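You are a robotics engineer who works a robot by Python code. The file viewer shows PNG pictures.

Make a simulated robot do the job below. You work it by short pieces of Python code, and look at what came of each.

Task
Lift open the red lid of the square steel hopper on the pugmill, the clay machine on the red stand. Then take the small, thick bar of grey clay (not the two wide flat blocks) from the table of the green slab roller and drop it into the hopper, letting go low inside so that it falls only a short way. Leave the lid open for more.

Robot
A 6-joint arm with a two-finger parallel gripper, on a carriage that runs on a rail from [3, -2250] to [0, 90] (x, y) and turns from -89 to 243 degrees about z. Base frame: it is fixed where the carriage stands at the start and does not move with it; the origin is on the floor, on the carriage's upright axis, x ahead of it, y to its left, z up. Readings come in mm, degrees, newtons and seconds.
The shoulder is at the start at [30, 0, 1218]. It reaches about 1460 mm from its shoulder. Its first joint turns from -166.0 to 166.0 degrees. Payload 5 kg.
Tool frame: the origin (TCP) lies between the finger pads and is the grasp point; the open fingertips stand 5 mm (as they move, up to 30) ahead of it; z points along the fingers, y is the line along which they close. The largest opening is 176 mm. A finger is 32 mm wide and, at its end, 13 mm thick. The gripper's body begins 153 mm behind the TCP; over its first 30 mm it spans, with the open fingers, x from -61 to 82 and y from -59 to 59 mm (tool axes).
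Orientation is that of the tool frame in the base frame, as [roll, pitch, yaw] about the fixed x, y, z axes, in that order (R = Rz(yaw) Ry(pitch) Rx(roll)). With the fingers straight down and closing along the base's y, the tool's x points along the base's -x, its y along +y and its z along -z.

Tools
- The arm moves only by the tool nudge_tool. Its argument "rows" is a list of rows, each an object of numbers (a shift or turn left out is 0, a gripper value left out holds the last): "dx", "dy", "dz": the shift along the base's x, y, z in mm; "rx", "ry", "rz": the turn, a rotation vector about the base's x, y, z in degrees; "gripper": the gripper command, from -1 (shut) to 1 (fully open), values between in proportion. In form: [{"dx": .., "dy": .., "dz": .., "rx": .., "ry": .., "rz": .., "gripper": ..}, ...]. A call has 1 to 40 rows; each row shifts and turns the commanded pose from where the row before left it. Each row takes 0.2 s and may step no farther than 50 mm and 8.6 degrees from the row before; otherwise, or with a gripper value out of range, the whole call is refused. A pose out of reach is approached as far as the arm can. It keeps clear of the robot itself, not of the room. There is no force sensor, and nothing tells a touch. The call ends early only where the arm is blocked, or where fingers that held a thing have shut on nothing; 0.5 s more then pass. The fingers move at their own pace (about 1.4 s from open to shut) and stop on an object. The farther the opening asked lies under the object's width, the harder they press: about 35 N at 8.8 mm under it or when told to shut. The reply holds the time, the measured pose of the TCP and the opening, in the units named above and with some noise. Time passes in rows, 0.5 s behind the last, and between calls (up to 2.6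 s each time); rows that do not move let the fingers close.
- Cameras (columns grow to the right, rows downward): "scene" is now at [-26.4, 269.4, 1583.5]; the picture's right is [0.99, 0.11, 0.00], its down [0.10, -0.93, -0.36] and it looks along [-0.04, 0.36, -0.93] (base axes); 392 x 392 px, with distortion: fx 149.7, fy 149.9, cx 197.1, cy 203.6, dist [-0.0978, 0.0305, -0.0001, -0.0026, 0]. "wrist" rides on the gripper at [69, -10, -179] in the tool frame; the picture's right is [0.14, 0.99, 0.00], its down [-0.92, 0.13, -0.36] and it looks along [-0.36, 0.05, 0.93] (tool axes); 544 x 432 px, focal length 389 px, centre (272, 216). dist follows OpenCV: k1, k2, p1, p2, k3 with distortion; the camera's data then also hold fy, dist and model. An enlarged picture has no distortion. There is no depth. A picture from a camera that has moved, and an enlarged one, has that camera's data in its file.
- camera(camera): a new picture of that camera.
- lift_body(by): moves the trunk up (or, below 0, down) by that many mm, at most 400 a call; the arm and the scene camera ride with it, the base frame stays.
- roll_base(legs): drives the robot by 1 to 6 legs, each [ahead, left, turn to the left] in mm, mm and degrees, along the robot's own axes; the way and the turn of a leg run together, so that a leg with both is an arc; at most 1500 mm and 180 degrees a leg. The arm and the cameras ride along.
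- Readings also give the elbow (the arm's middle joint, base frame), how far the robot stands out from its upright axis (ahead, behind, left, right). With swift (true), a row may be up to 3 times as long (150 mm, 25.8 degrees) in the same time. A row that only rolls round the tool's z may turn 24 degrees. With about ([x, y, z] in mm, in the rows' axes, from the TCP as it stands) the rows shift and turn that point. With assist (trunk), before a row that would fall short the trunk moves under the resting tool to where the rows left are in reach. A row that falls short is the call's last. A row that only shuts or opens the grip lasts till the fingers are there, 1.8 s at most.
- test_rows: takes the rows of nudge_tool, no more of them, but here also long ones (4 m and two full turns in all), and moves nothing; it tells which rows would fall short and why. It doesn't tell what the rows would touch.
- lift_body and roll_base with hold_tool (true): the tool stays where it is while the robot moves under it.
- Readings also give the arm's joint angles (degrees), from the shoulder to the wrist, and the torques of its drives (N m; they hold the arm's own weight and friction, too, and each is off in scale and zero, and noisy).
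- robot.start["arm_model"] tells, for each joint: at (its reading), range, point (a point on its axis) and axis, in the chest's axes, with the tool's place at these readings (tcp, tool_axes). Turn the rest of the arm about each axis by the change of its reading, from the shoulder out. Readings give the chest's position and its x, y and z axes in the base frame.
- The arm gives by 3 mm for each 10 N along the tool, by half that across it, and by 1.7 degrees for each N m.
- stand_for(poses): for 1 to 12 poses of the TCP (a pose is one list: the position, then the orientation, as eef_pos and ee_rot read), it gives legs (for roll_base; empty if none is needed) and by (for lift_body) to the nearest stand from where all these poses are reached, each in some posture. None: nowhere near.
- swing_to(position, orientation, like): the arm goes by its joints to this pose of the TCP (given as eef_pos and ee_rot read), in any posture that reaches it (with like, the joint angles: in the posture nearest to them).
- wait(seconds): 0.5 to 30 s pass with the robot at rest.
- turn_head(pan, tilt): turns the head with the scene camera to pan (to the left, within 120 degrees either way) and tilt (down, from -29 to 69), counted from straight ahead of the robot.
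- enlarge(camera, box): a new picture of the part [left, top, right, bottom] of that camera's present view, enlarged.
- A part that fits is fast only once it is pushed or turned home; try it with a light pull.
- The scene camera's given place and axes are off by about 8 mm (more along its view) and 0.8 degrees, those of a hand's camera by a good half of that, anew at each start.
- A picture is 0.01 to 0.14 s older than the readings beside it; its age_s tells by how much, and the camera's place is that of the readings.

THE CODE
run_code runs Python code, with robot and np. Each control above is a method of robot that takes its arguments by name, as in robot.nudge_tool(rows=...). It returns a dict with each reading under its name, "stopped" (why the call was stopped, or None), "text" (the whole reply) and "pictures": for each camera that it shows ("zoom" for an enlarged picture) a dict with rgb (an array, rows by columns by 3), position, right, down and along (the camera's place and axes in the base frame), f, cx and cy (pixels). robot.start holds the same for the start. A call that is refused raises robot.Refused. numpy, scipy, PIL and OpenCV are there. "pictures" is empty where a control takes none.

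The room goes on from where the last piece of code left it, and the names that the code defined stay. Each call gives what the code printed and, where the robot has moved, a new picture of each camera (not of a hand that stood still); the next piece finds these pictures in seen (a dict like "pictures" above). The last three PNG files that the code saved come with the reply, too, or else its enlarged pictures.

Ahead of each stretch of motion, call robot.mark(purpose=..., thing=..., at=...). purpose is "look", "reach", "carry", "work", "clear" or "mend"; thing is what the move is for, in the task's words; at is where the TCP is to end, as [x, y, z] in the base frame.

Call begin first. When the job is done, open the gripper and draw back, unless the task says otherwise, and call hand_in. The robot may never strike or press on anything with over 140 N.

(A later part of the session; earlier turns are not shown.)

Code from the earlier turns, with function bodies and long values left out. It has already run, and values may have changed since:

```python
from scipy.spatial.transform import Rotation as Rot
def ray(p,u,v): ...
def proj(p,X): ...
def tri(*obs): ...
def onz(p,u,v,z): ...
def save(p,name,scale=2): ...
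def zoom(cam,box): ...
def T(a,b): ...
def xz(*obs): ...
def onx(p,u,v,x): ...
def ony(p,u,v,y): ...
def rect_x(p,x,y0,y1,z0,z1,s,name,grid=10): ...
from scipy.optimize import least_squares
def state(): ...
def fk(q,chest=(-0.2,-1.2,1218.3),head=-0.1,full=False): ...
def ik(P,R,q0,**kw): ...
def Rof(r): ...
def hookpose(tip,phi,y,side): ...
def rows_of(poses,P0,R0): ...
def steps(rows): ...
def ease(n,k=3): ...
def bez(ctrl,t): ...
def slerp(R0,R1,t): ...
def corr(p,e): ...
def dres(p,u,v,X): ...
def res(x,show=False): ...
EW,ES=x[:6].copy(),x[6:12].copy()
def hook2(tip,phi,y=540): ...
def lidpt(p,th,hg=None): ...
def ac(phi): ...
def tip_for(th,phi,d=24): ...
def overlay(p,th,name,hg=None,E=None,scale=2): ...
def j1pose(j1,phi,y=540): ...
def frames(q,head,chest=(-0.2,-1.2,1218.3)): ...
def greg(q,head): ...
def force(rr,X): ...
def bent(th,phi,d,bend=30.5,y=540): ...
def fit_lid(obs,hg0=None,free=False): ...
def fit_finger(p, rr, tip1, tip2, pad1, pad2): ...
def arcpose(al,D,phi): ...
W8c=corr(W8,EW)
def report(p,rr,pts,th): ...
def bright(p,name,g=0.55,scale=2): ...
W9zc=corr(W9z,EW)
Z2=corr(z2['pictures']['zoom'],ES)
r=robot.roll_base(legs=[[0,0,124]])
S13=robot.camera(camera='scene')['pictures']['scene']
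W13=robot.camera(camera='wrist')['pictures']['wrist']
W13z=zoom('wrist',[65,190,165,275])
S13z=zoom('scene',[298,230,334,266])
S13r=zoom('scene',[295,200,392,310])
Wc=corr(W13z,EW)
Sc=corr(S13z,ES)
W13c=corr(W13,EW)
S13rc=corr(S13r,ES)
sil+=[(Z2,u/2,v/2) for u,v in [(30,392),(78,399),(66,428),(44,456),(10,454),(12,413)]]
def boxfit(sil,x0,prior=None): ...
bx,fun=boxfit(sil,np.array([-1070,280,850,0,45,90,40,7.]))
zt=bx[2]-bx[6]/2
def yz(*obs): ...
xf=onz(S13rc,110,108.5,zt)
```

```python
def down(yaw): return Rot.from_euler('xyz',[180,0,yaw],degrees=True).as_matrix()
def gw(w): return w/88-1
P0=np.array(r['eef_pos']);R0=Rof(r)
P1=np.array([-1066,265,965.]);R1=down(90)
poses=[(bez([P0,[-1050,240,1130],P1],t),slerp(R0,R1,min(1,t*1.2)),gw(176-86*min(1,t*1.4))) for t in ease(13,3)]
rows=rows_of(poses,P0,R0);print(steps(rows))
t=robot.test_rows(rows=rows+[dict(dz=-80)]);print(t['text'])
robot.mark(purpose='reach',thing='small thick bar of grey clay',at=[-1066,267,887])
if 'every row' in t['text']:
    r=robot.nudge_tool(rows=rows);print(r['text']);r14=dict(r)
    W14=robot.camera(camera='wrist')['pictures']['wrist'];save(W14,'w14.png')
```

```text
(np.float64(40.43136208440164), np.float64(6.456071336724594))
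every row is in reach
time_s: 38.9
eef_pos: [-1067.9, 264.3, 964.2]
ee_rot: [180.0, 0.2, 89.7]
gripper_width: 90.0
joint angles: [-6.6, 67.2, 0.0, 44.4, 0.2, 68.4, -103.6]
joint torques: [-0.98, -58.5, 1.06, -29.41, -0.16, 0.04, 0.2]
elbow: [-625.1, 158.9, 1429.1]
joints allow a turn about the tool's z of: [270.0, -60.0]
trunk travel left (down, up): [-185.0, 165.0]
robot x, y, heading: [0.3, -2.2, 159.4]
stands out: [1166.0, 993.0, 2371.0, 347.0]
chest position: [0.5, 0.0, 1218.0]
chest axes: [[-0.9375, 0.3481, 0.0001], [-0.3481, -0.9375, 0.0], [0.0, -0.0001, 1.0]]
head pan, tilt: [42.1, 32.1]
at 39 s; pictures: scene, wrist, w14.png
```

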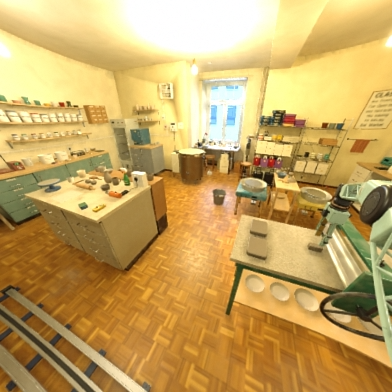

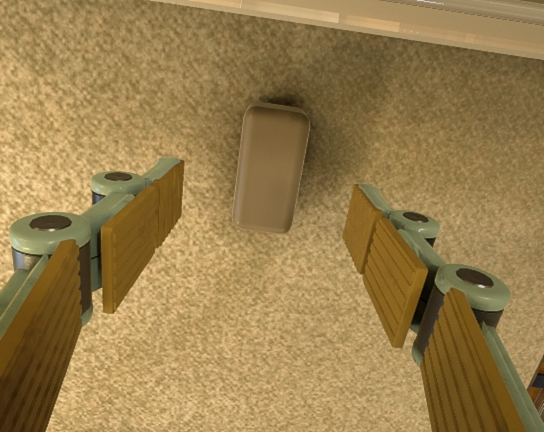

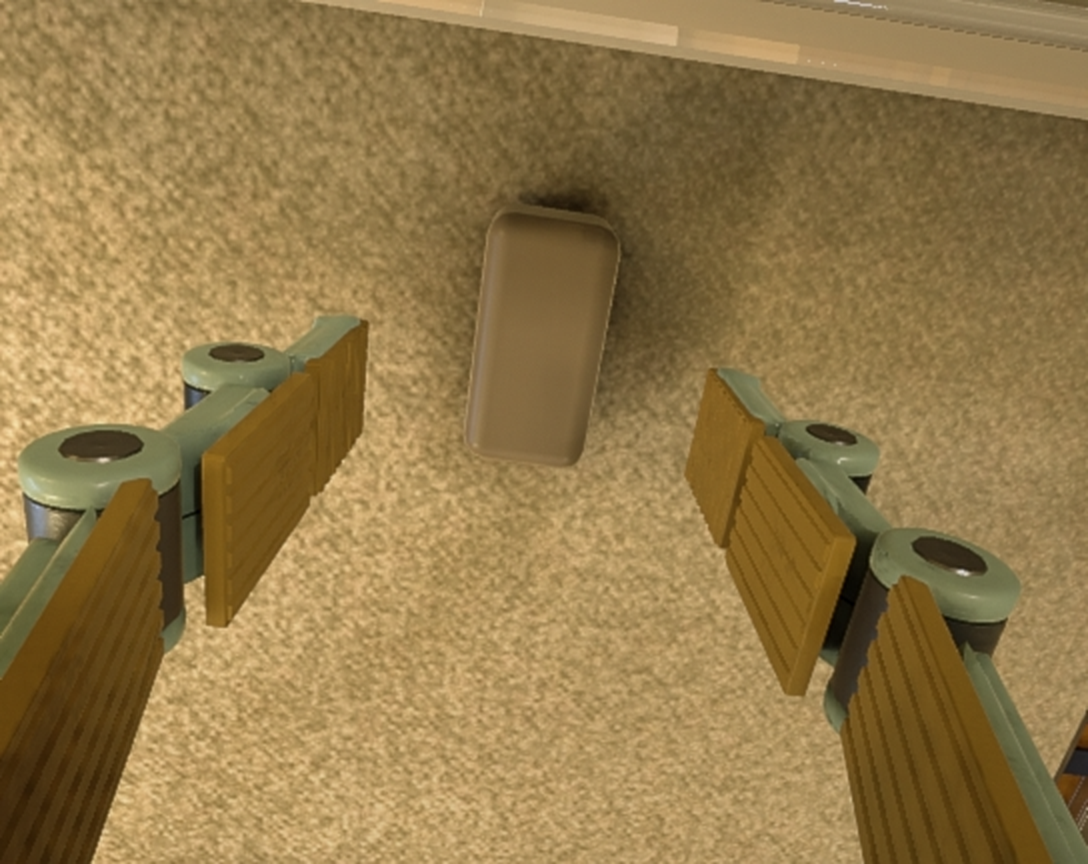

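```python
W14c=corr(W14,EW)
sil2=[(W14c,u/2,v/2) for u,v in [(487,240),(476,340),(466,435),(474,454),(522,462),(572,464),(584,448),(602,345),(619,245),(610,220),(556,210),(503,209)]]
def boxfit2(groups,x0):
    Rs=[[ray(p,u,v) for p,u,v in g_] for g_,s in groups]
    def f(x):
        Rz=Rot.from_euler('z',x[3],degrees=True).as_matrix();out=[]
        for k,R_ in enumerate(Rs):
            off=x[8+3*k:11+3*k]
            for o,d in R_:
                o=o+off;t=(x[:3]-o)@d+np.linspace(-70,70,1401);Q=(o+t[:,None]*d-x[:3])@Rz
                q=np.abs(Q)-(x[4:7]/2-x[7]);sd=np.linalg.norm(np.maximum(q,0),axis=1)+np.minimum(q.max(1),0)-x[7]
                out.append(sd.min()/0.3)
            out+=list(off/groups[k][1])
        return np.r_[out,(x[7]-6.5)/1.5]
    s=least_squares(f,np.r_[x0,np.zeros(3*len(groups))]);return s.x,s.cost
bx,cst=boxfit2([(sil2,1),(sil[:13],1.8),(sil[13:24],3),(sil[24:],6)],np.array([-1066,267,869,0,42,88,38,6.5]));print(bx,cst,'table',bx[2]-bx[6]/2)
P=np.array(r['eef_pos']);R=Rof(r)
for u,v,s in [(368,321,1),(363,430,-1),(711,369,1),(686,470,-1)]:
    o,d=ray(W14c,u/2,v/2);o=(o-P)@R;d=d@R;print(o+d*(s*15.8-o[0])/d[0])
print('table edge',yz((W14c,400/2,15/2),(W13c,80,150)),yz((W14c,900/2,92/2),(S13rc,340/2,460/2)))
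```

```text
[-1065.4   267.4   872.3    -0.6    42.     83.9    41.2     7.7     0.7    -0.3     0.1    -2.4     1.     -1.8    -3.3     0.6     0.5    15.5    -2.
    16.2] 31.00312912050364 table 851.74646071011
[ 15.8 -46.5  35.3]
[-15.8 -45.7  33.8]
[15.8 49.1 35.4]
[-15.8  48.8  36.3]
table edge [360.9 869.1] [362.1 853. ]
at 39 s; pictures: none, as the robot has not moved
```

```python
P0=np.array(r['eef_pos']);R0=Rof(r)
P1=np.array([-1065.7,267,889.]);R1=down(89.5)
poses=[(P0+(P1-P0)*t,slerp(R0,R1,t),gw(90-18*t)) for t in ease(6,2)]
rows=rows_of(poses,P0,R0)+[dict(gripper=gw(33)),dict(dz=0)]
r=robot.nudge_tool(rows=rows);print(r['text']);r15=dict(r)
W15=robot.camera(camera='wrist')['pictures']['wrist'];save(W15,'w15.png')
S15=zoom('scene',[292,200,362,270]);save(S15,'s15.png')
```

```text
time_s: 41.6
eef_pos: [-1066.1, 268.6, 888.2]
ee_rot: [-180.0, -0.5, 89.7]
gripper_width: 42.5
joint angles: [-6.6, 70.6, 0.0, 46.1, -0.5, 63.3, -103.3]
joint torques: [-0.56, -58.43, 1.06, -30.11, -0.07, -0.16, 0.18]
elbow: [-637.1, 159.5, 1390.3]
joints allow a turn about the tool's z of: [270.0, -60.0]
trunk travel left (down, up): [-185.0, 165.0]
robot x, y, heading: [0.3, -2.2, 159.4]
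stands out: [1161.0, 993.0, 2371.0, 347.0]
chest position: [0.5, 0.0, 1218.0]
chest axes: [[-0.9375, 0.3481, 0.0], [-0.3481, -0.9375, 0.0], [0.0, 0.0, 1.0]]
head pan, tilt: [42.0, 32.1]
at 42 s; pictures: scene, wrist, w15.png, s15.png
```

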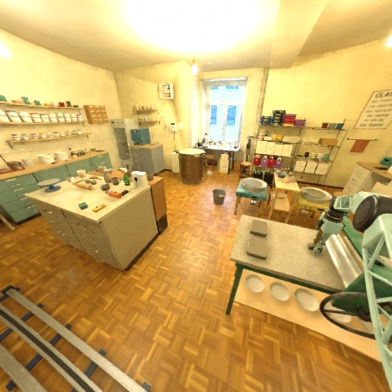

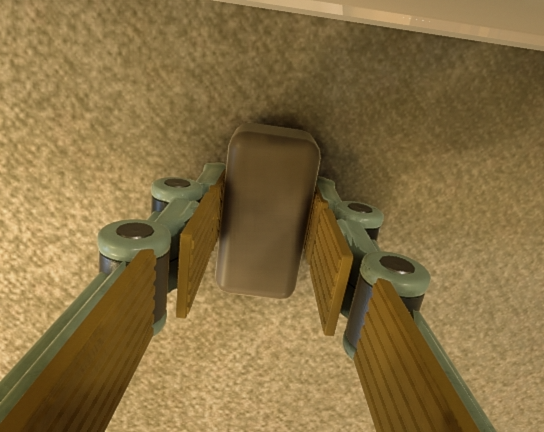

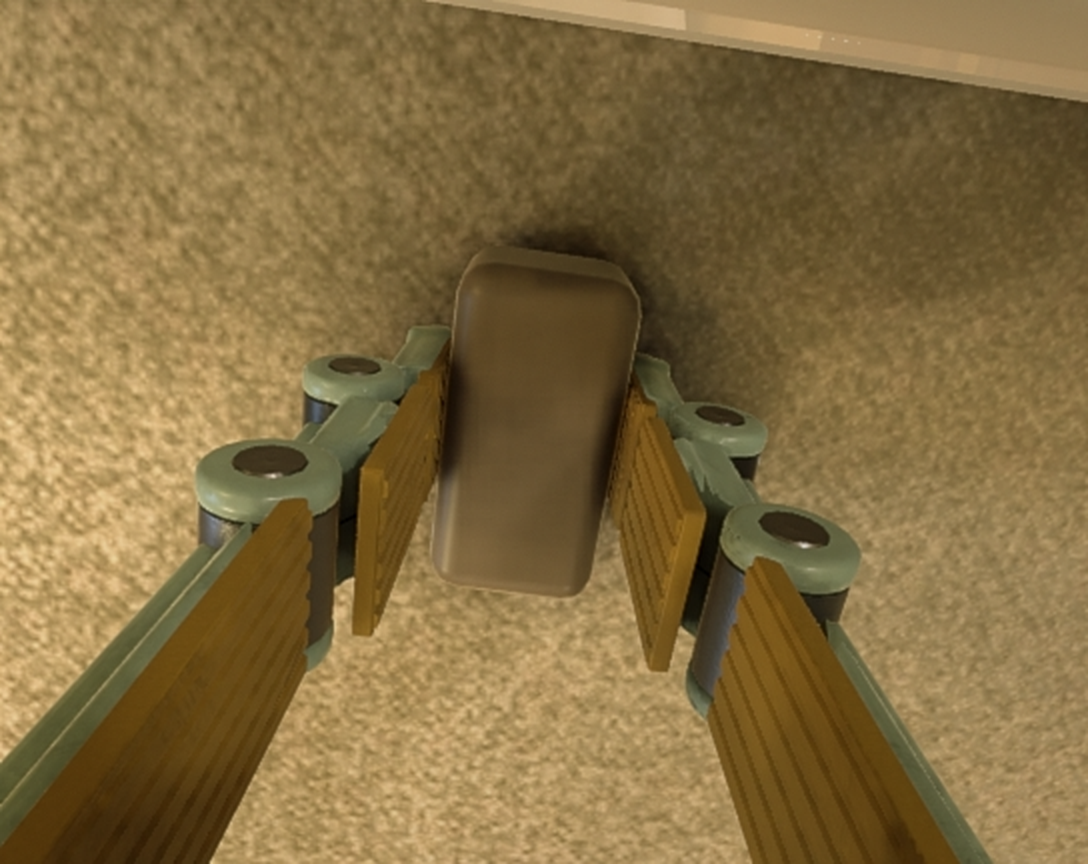

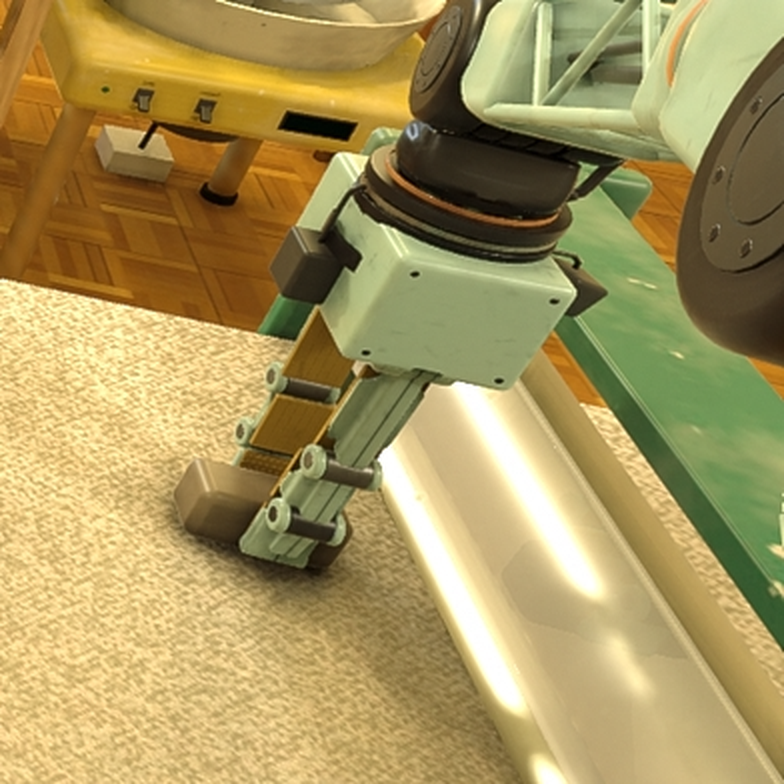

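```python
robot.mark(purpose='carry',thing='small thick bar of grey clay',at=[700,540,822])
P0=np.array(r['eef_pos']);R0=Rof(r)
P1=np.array([-815,204,1135.])
poses=[(bez([P0,[-1066,262,1090],P1],t),R0) for t in ease(13,3)]
rows=rows_of(poses,P0,R0);print(steps(rows))
r=robot.nudge_tool(rows=rows);print(r['text']);r16=dict(r)
```

```text
(np.float64(44.016687926285265), np.float64(0.0))
time_s: 44.7
eef_pos: [-811.7, 202.5, 1136.3]
ee_rot: [-180.0, -0.5, 89.7]
gripper_width: 42.5
joint angles: [-6.7, 34.9, 0.0, 93.2, -0.5, 51.7, -103.0]
joint torques: [-0.86, -42.62, 0.31, -26.91, -0.03, -0.34, 0.24]
elbow: [-425.8, 107.1, 1725.3]
joints allow a turn about the tool's z of: [270.0, -70.0]
trunk travel left (down, up): [-185.0, 165.0]
robot x, y, heading: [0.3, -2.2, 159.4]
stands out: [901.0, 993.0, 2371.0, 347.0]
chest position: [0.3, 0.0, 1218.0]
chest axes: [[-0.9374, 0.3481, -0.0002], [-0.3481, -0.9374, -0.0001], [-0.0002, 0.0, 1.0]]
head pan, tilt: [42.0, 32.1]
at 45 s; pictures: scene, wrist
```

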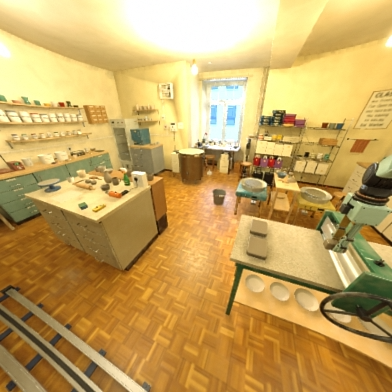

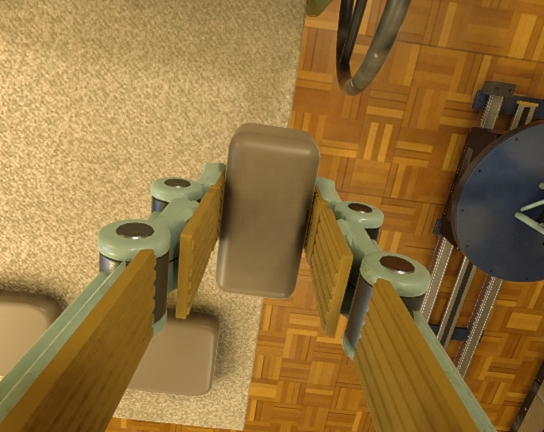

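```python
r=robot.roll_base(legs=[[0,0,-126]]);print(r['text']);r17=dict(r)
W17=robot.camera(camera='wrist')['pictures']['wrist'];overlay(W17,105.5,'w17.png')
S17=zoom('scene',[272,160,392,300]);overlay(S17,105.5,'s17.png',E=ES)
```

```text
time_s: 50.2
eef_pos: [607.4, 577.2, 1136.4]
ee_rot: [-179.9, -0.3, -32.7]
gripper_width: 42.5
joint angles: [-6.7, 35.0, 0.0, 93.2, -0.3, 51.6, -103.2]
joint torques: [0.69, -42.83, 0.95, -28.5, -0.2, 0.3, 0.25]
elbow: [320.7, 301.3, 1725.6]
trunk travel left (down, up): [-185.0, 165.0]
robot x, y, heading: [0.7, 1.2, 37.3]
stands out: [901.0, 1604.0, 414.0, 2059.0]
chest position: [0.6, 0.2, 1218.0]
chest axes: [[0.7965, 0.6047, -0.0001], [-0.6047, 0.7965, -0.0001], [0.0001, 0.0001, 1.0]]
head pan, tilt: [42.0, 32.1]
at 50 s; pictures: scene, wrist, w17.png, s17.png
```

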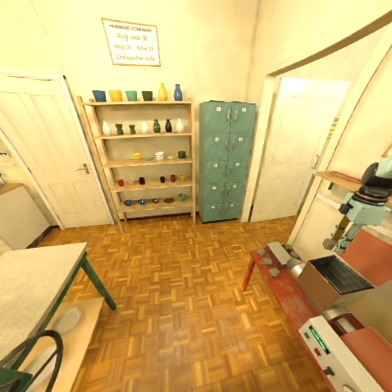

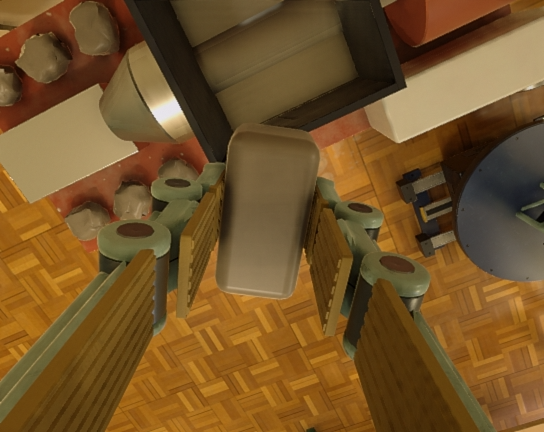

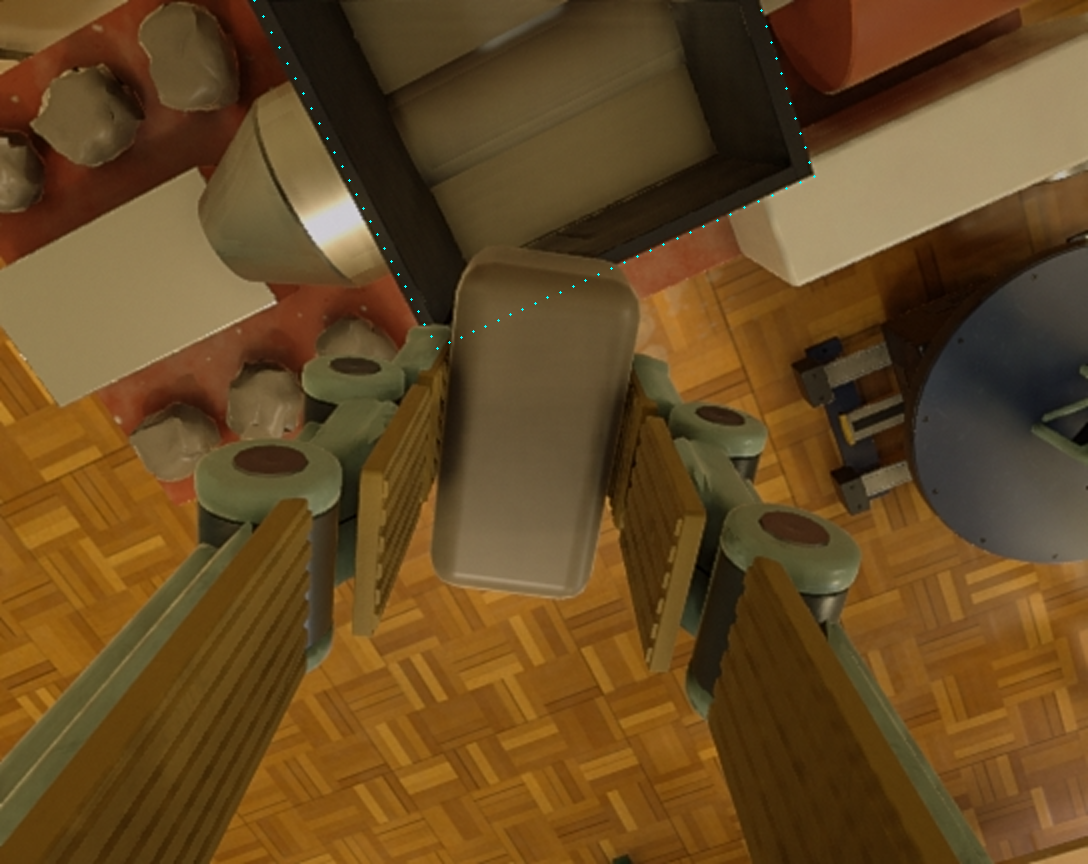

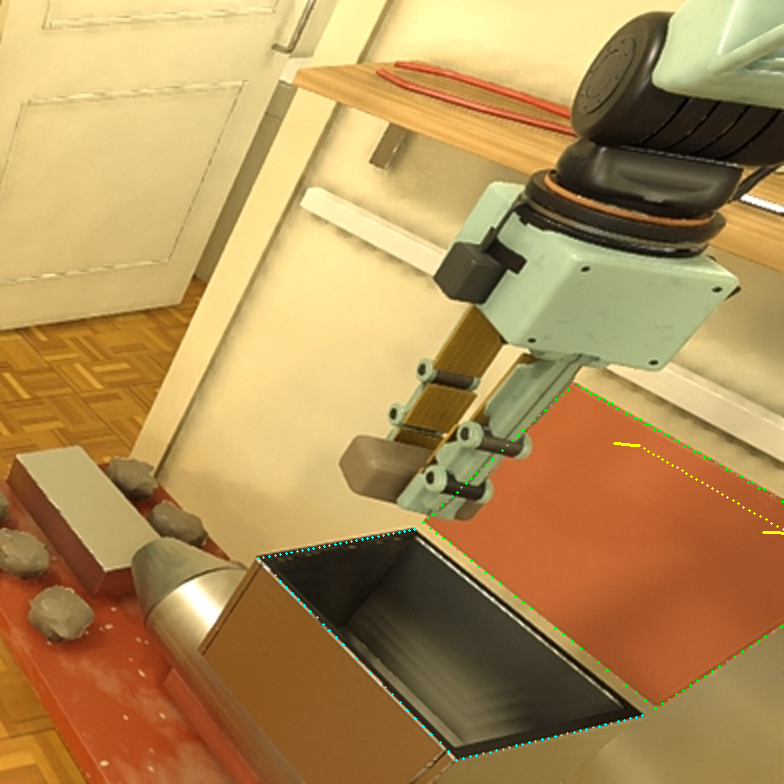

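```python
P0=np.array(r['eef_pos']);R0=Rof(r)
P1=np.array([698,540,822.])
poses=[(bez([P0,[690,543,1070],[698,540,970],P1],t),R0) for t in ease(14,4)]
rows=rows_of(poses,P0,R0);print(steps(rows))
r=robot.nudge_tool(rows=rows);print(r['text']);r18=dict(r)
W18=robot.camera(camera='wrist')['pictures']['wrist'];bright(W18,'w18.png',0.7)
S18=zoom('scene',[292,200,392,310]);save(S18,'s18.png')
```

```text
(np.float64(37.567548439577514), np.float64(0.0))
time_s: 53.5
eef_pos: [696.9, 540.0, 821.0]
ee_rot: [-179.8, -0.3, -32.7]
gripper_width: 42.5
joint angles: [-0.7, 57.1, 0.0, 91.9, -0.4, 30.8, -109.1]
joint torques: [-0.9, -50.73, 1.02, -19.93, -0.14, -0.15, 0.28]
elbow: [473.7, 368.2, 1532.6]
joints allow a turn about the tool's z of: [280.0, -60.0]
trunk travel left (down, up): [-185.0, 165.0]
robot x, y, heading: [0.7, 1.2, 37.3]
stands out: [951.0, 1604.0, 414.0, 2059.0]
chest position: [0.5, 0.1, 1218.1]
chest axes: [[0.7966, 0.6045, 0.0], [-0.6045, 0.7966, 0.0], [0.0, 0.0, 1.0]]
head pan, tilt: [42.1, 32.1]
at 54 s; pictures: scene, wrist, w18.png, s18.png
```

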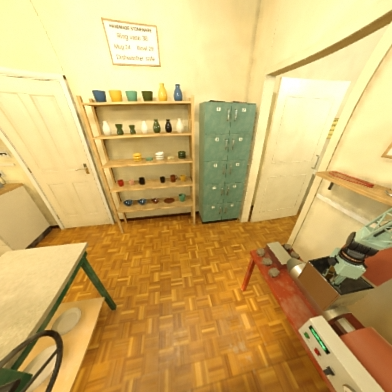

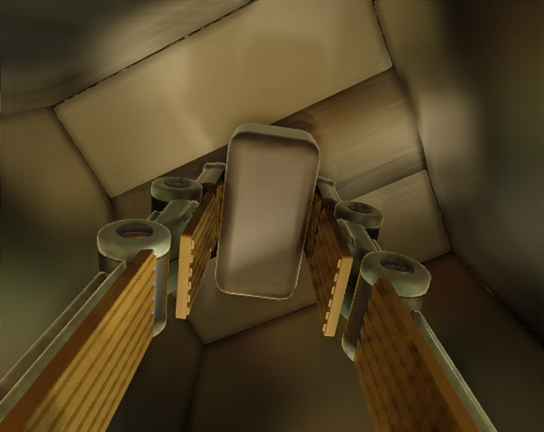

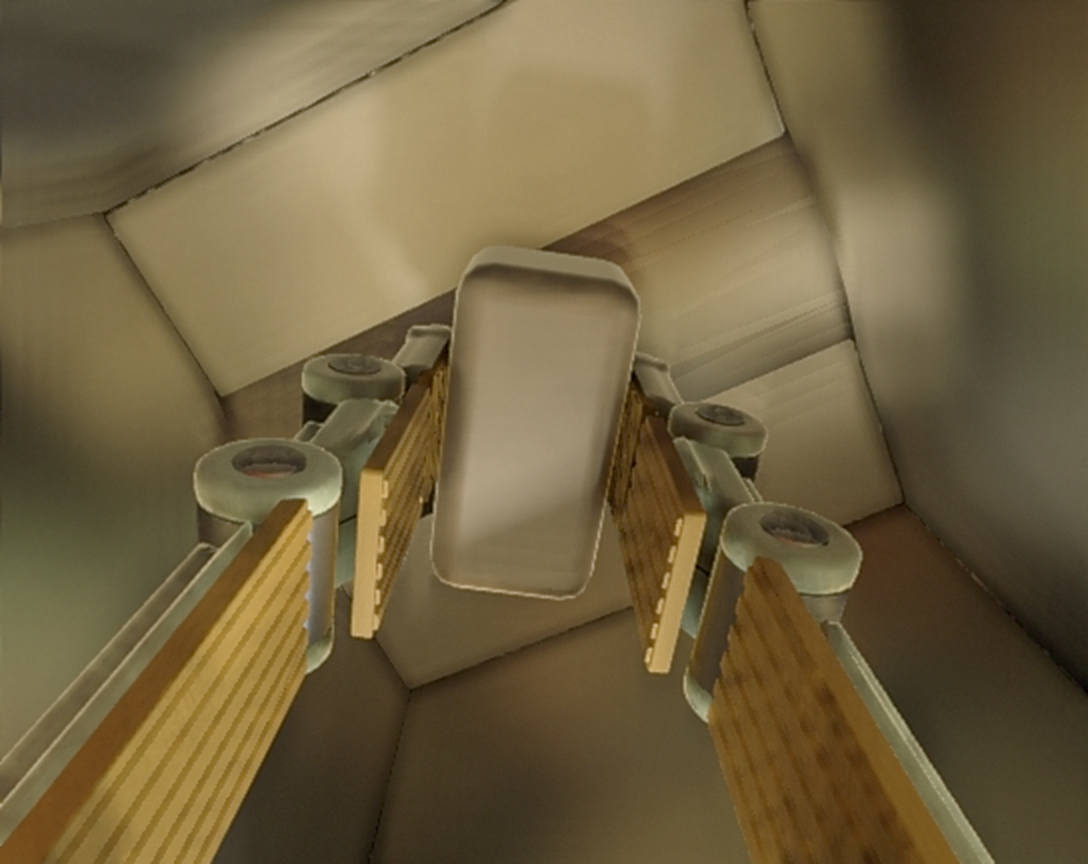

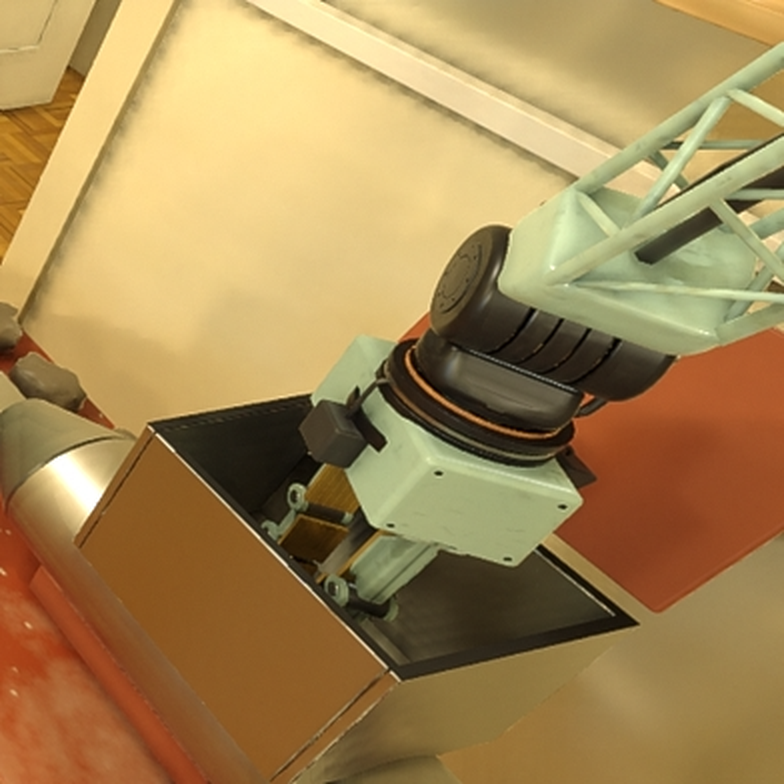

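```python
W18c=corr(W18,EW)
print('floor',tri((W18c,106/2,214/2),(W9zc,445/2,516/2),(W8c,698/2,436/2)),[ony(W18c,u/2,v/2,449.5) for u,v in [(786,134),(833,235),(853,338),(904,502)]])
robot.mark(purpose='clear',thing='small thick bar of grey clay',at=[610,540,1130])
r=robot.nudge_tool(rows=[dict(gripper=gw(76)),dict(dz=0)]);print(r['text'])
```

```text
floor (array([790.5, 632.1, 765.5]), [1.4, 1.7, 0.8]) [array([731.6, 449.5, 768.2]), array([704.1, 449.5, 781.7]), array([669.6, 449.5, 769.1]), array([608.9, 449.5, 766.6])]
time_s: 54.7
eef_pos: [696.9, 540.0, 820.9]
ee_rot: [-179.8, -0.2, -32.7]
gripper_width: 76.4
joint angles: [-0.7, 57.1, 0.0, 91.9, -0.4, 30.8, -109.1]
joint torques: [-0.99, -50.15, 0.5, -18.69, -0.04, 0.04, 0.19]
elbow: [473.7, 368.2, 1532.6]
joints allow a turn about the tool's z of: [280.0, -60.0]
trunk travel left (down, up): [-185.0, 165.0]
robot x, y, heading: [0.7, 1.2, 37.3]
stands out: [951.0, 1604.0, 414.0, 2059.0]
chest position: [0.5, 0.1, 1218.0]
chest axes: [[0.7966, 0.6044, 0.0], [-0.6044, 0.7966, 0.0], [0.0, 0.0, 1.0]]
head pan, tilt: [42.0, 32.1]
at 55 s; pictures: scene, wrist
```

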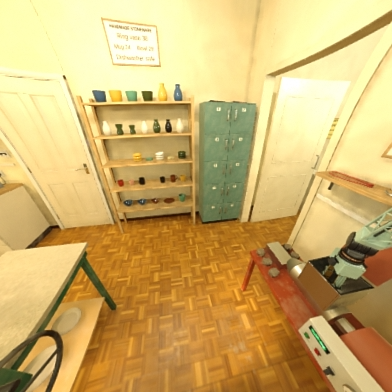

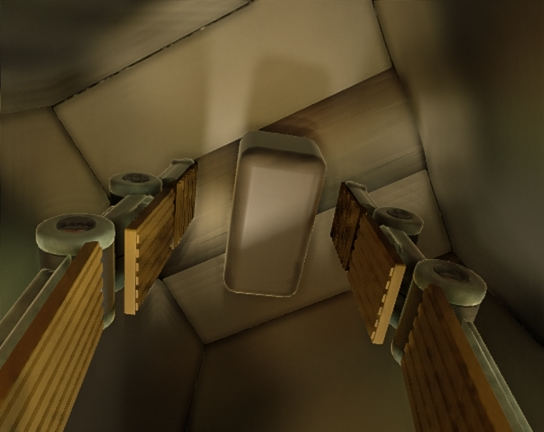

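```python
P0=np.array(r['eef_pos']);R0=Rof(r)
P1=np.array([640,540,1160.])
robot.mark(purpose='clear',thing='hopper',at=[640,540,1160])
poses=[]
for t in ease(12,3):
    P=bez([P0,[697,540,980],[695,540,1090],P1],t)
    poses.append((P,R0,gw(76+100*np.clip((P[2]-1010)/140,0,1))))
rows=rows_of(poses,P0,R0);print(steps(rows))
if steps(rows)[0]>49.5:
    poses=[]
    for t in ease(14,3):
        P=bez([P0,[697,540,980],[695,540,1090],P1],t)
        poses.append((P,R0,gw(76+100*np.clip((P[2]-1010)/140,0,1))))
    rows=rows_of(poses,P0,R0)
r=robot.nudge_tool(rows=rows);print(r['text'])
W19=robot.camera(camera='wrist')['pictures']['wrist'];bright(W19,'w19.png',0.75)
S19=zoom('scene',[232,160,392,380]);overlay(S19,105.5,'s19.png',E=ES,scale=3)
S19p=zoom('scene',[292,310,362,388]);save(S19p,'s19p.png')
```

```text
(np.float64(45.92615421719633), np.float64(0.0))
time_s: 57.7
eef_pos: [642.0, 540.8, 1161.0]
ee_rot: [-179.8, -0.4, -32.8]
gripper_width: 176.0
joint angles: [-3.1, 33.9, 0.0, 91.9, -0.4, 53.9, -106.8]
joint torques: [0.57, -40.65, 0.57, -27.28, 0.01, 0.02, 0.16]
elbow: [330.9, 275.4, 1733.6]
joints allow a turn about the tool's z of: [280.0, -60.0]
trunk travel left (down, up): [-185.0, 165.0]
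robot x, y, heading: [0.7, 1.2, 37.3]
stands out: [954.0, 1604.0, 414.0, 2059.0]
chest position: [0.4, 0.1, 1218.0]
chest axes: [[0.7966, 0.6045, 0.0], [-0.6045, 0.7966, -0.0001], [0.0, 0.0, 1.0]]
head pan, tilt: [42.0, 32.1]
at 58 s; pictures: scene, wrist, w19.png, s19.png, s19p.png
```

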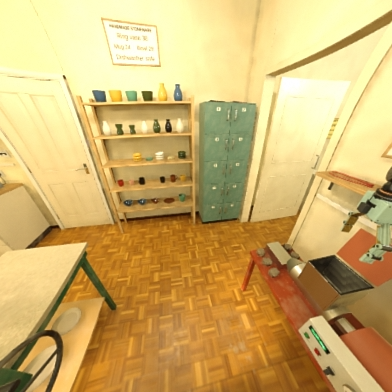

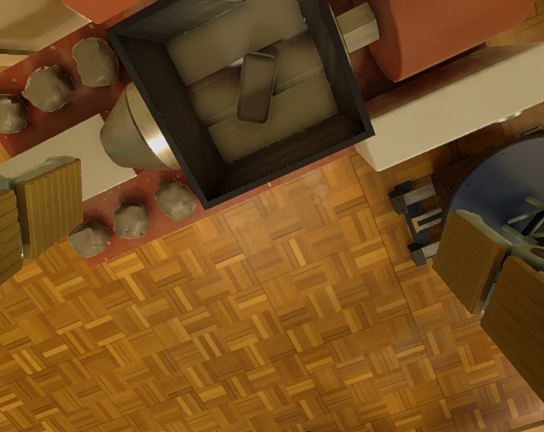

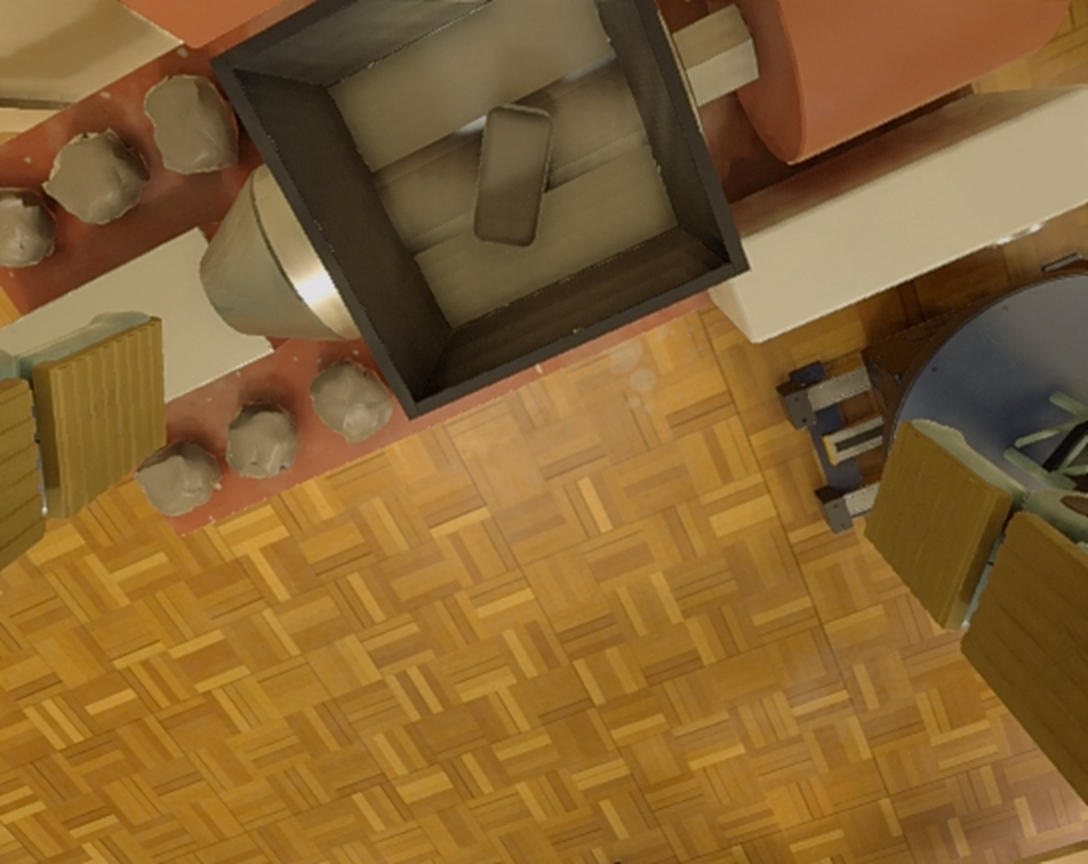

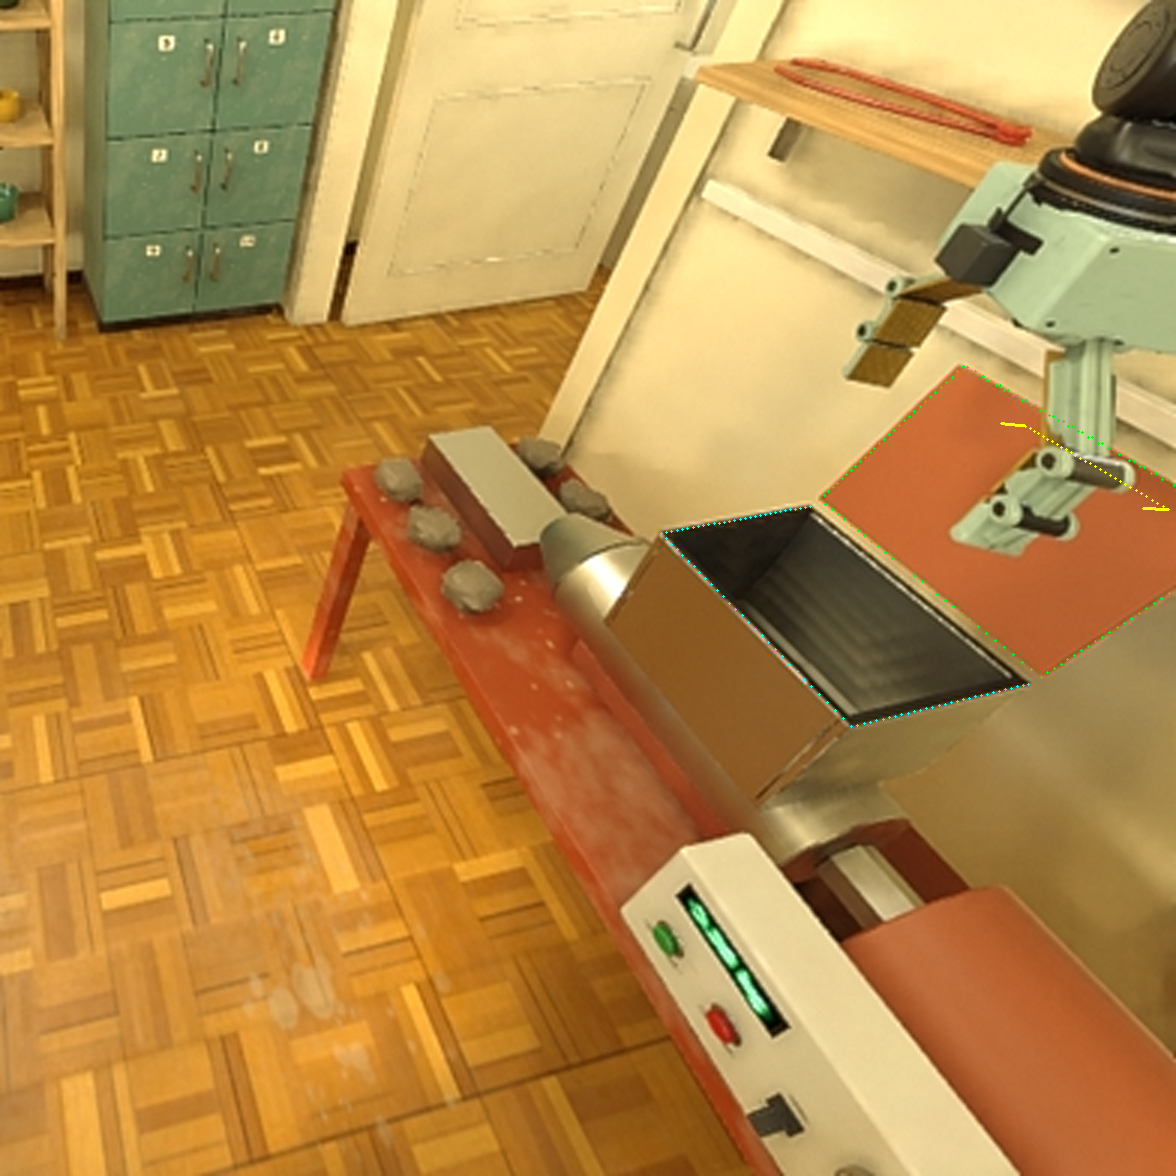

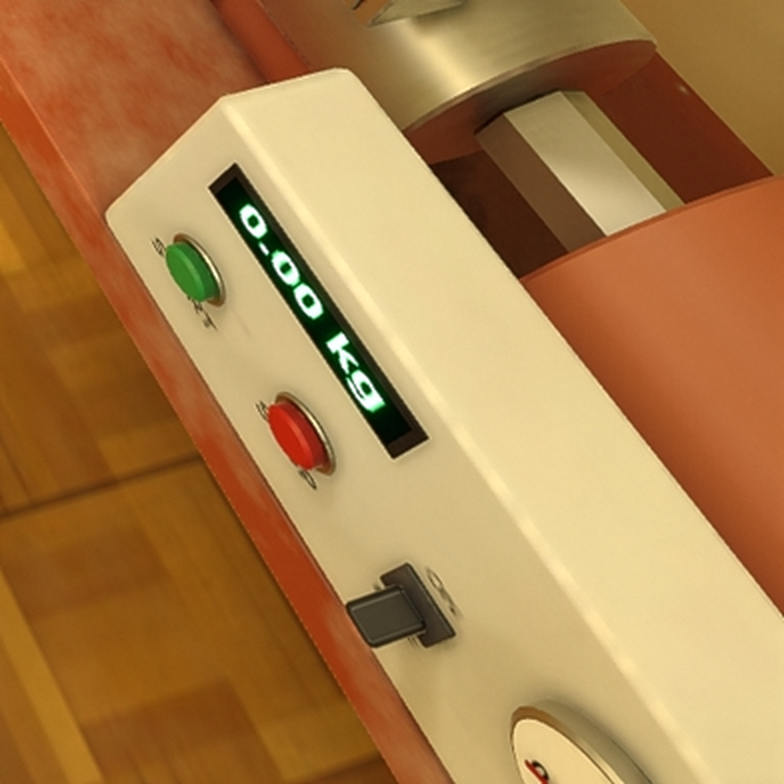

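Request:
hand_in()

```text
Handed in.
```

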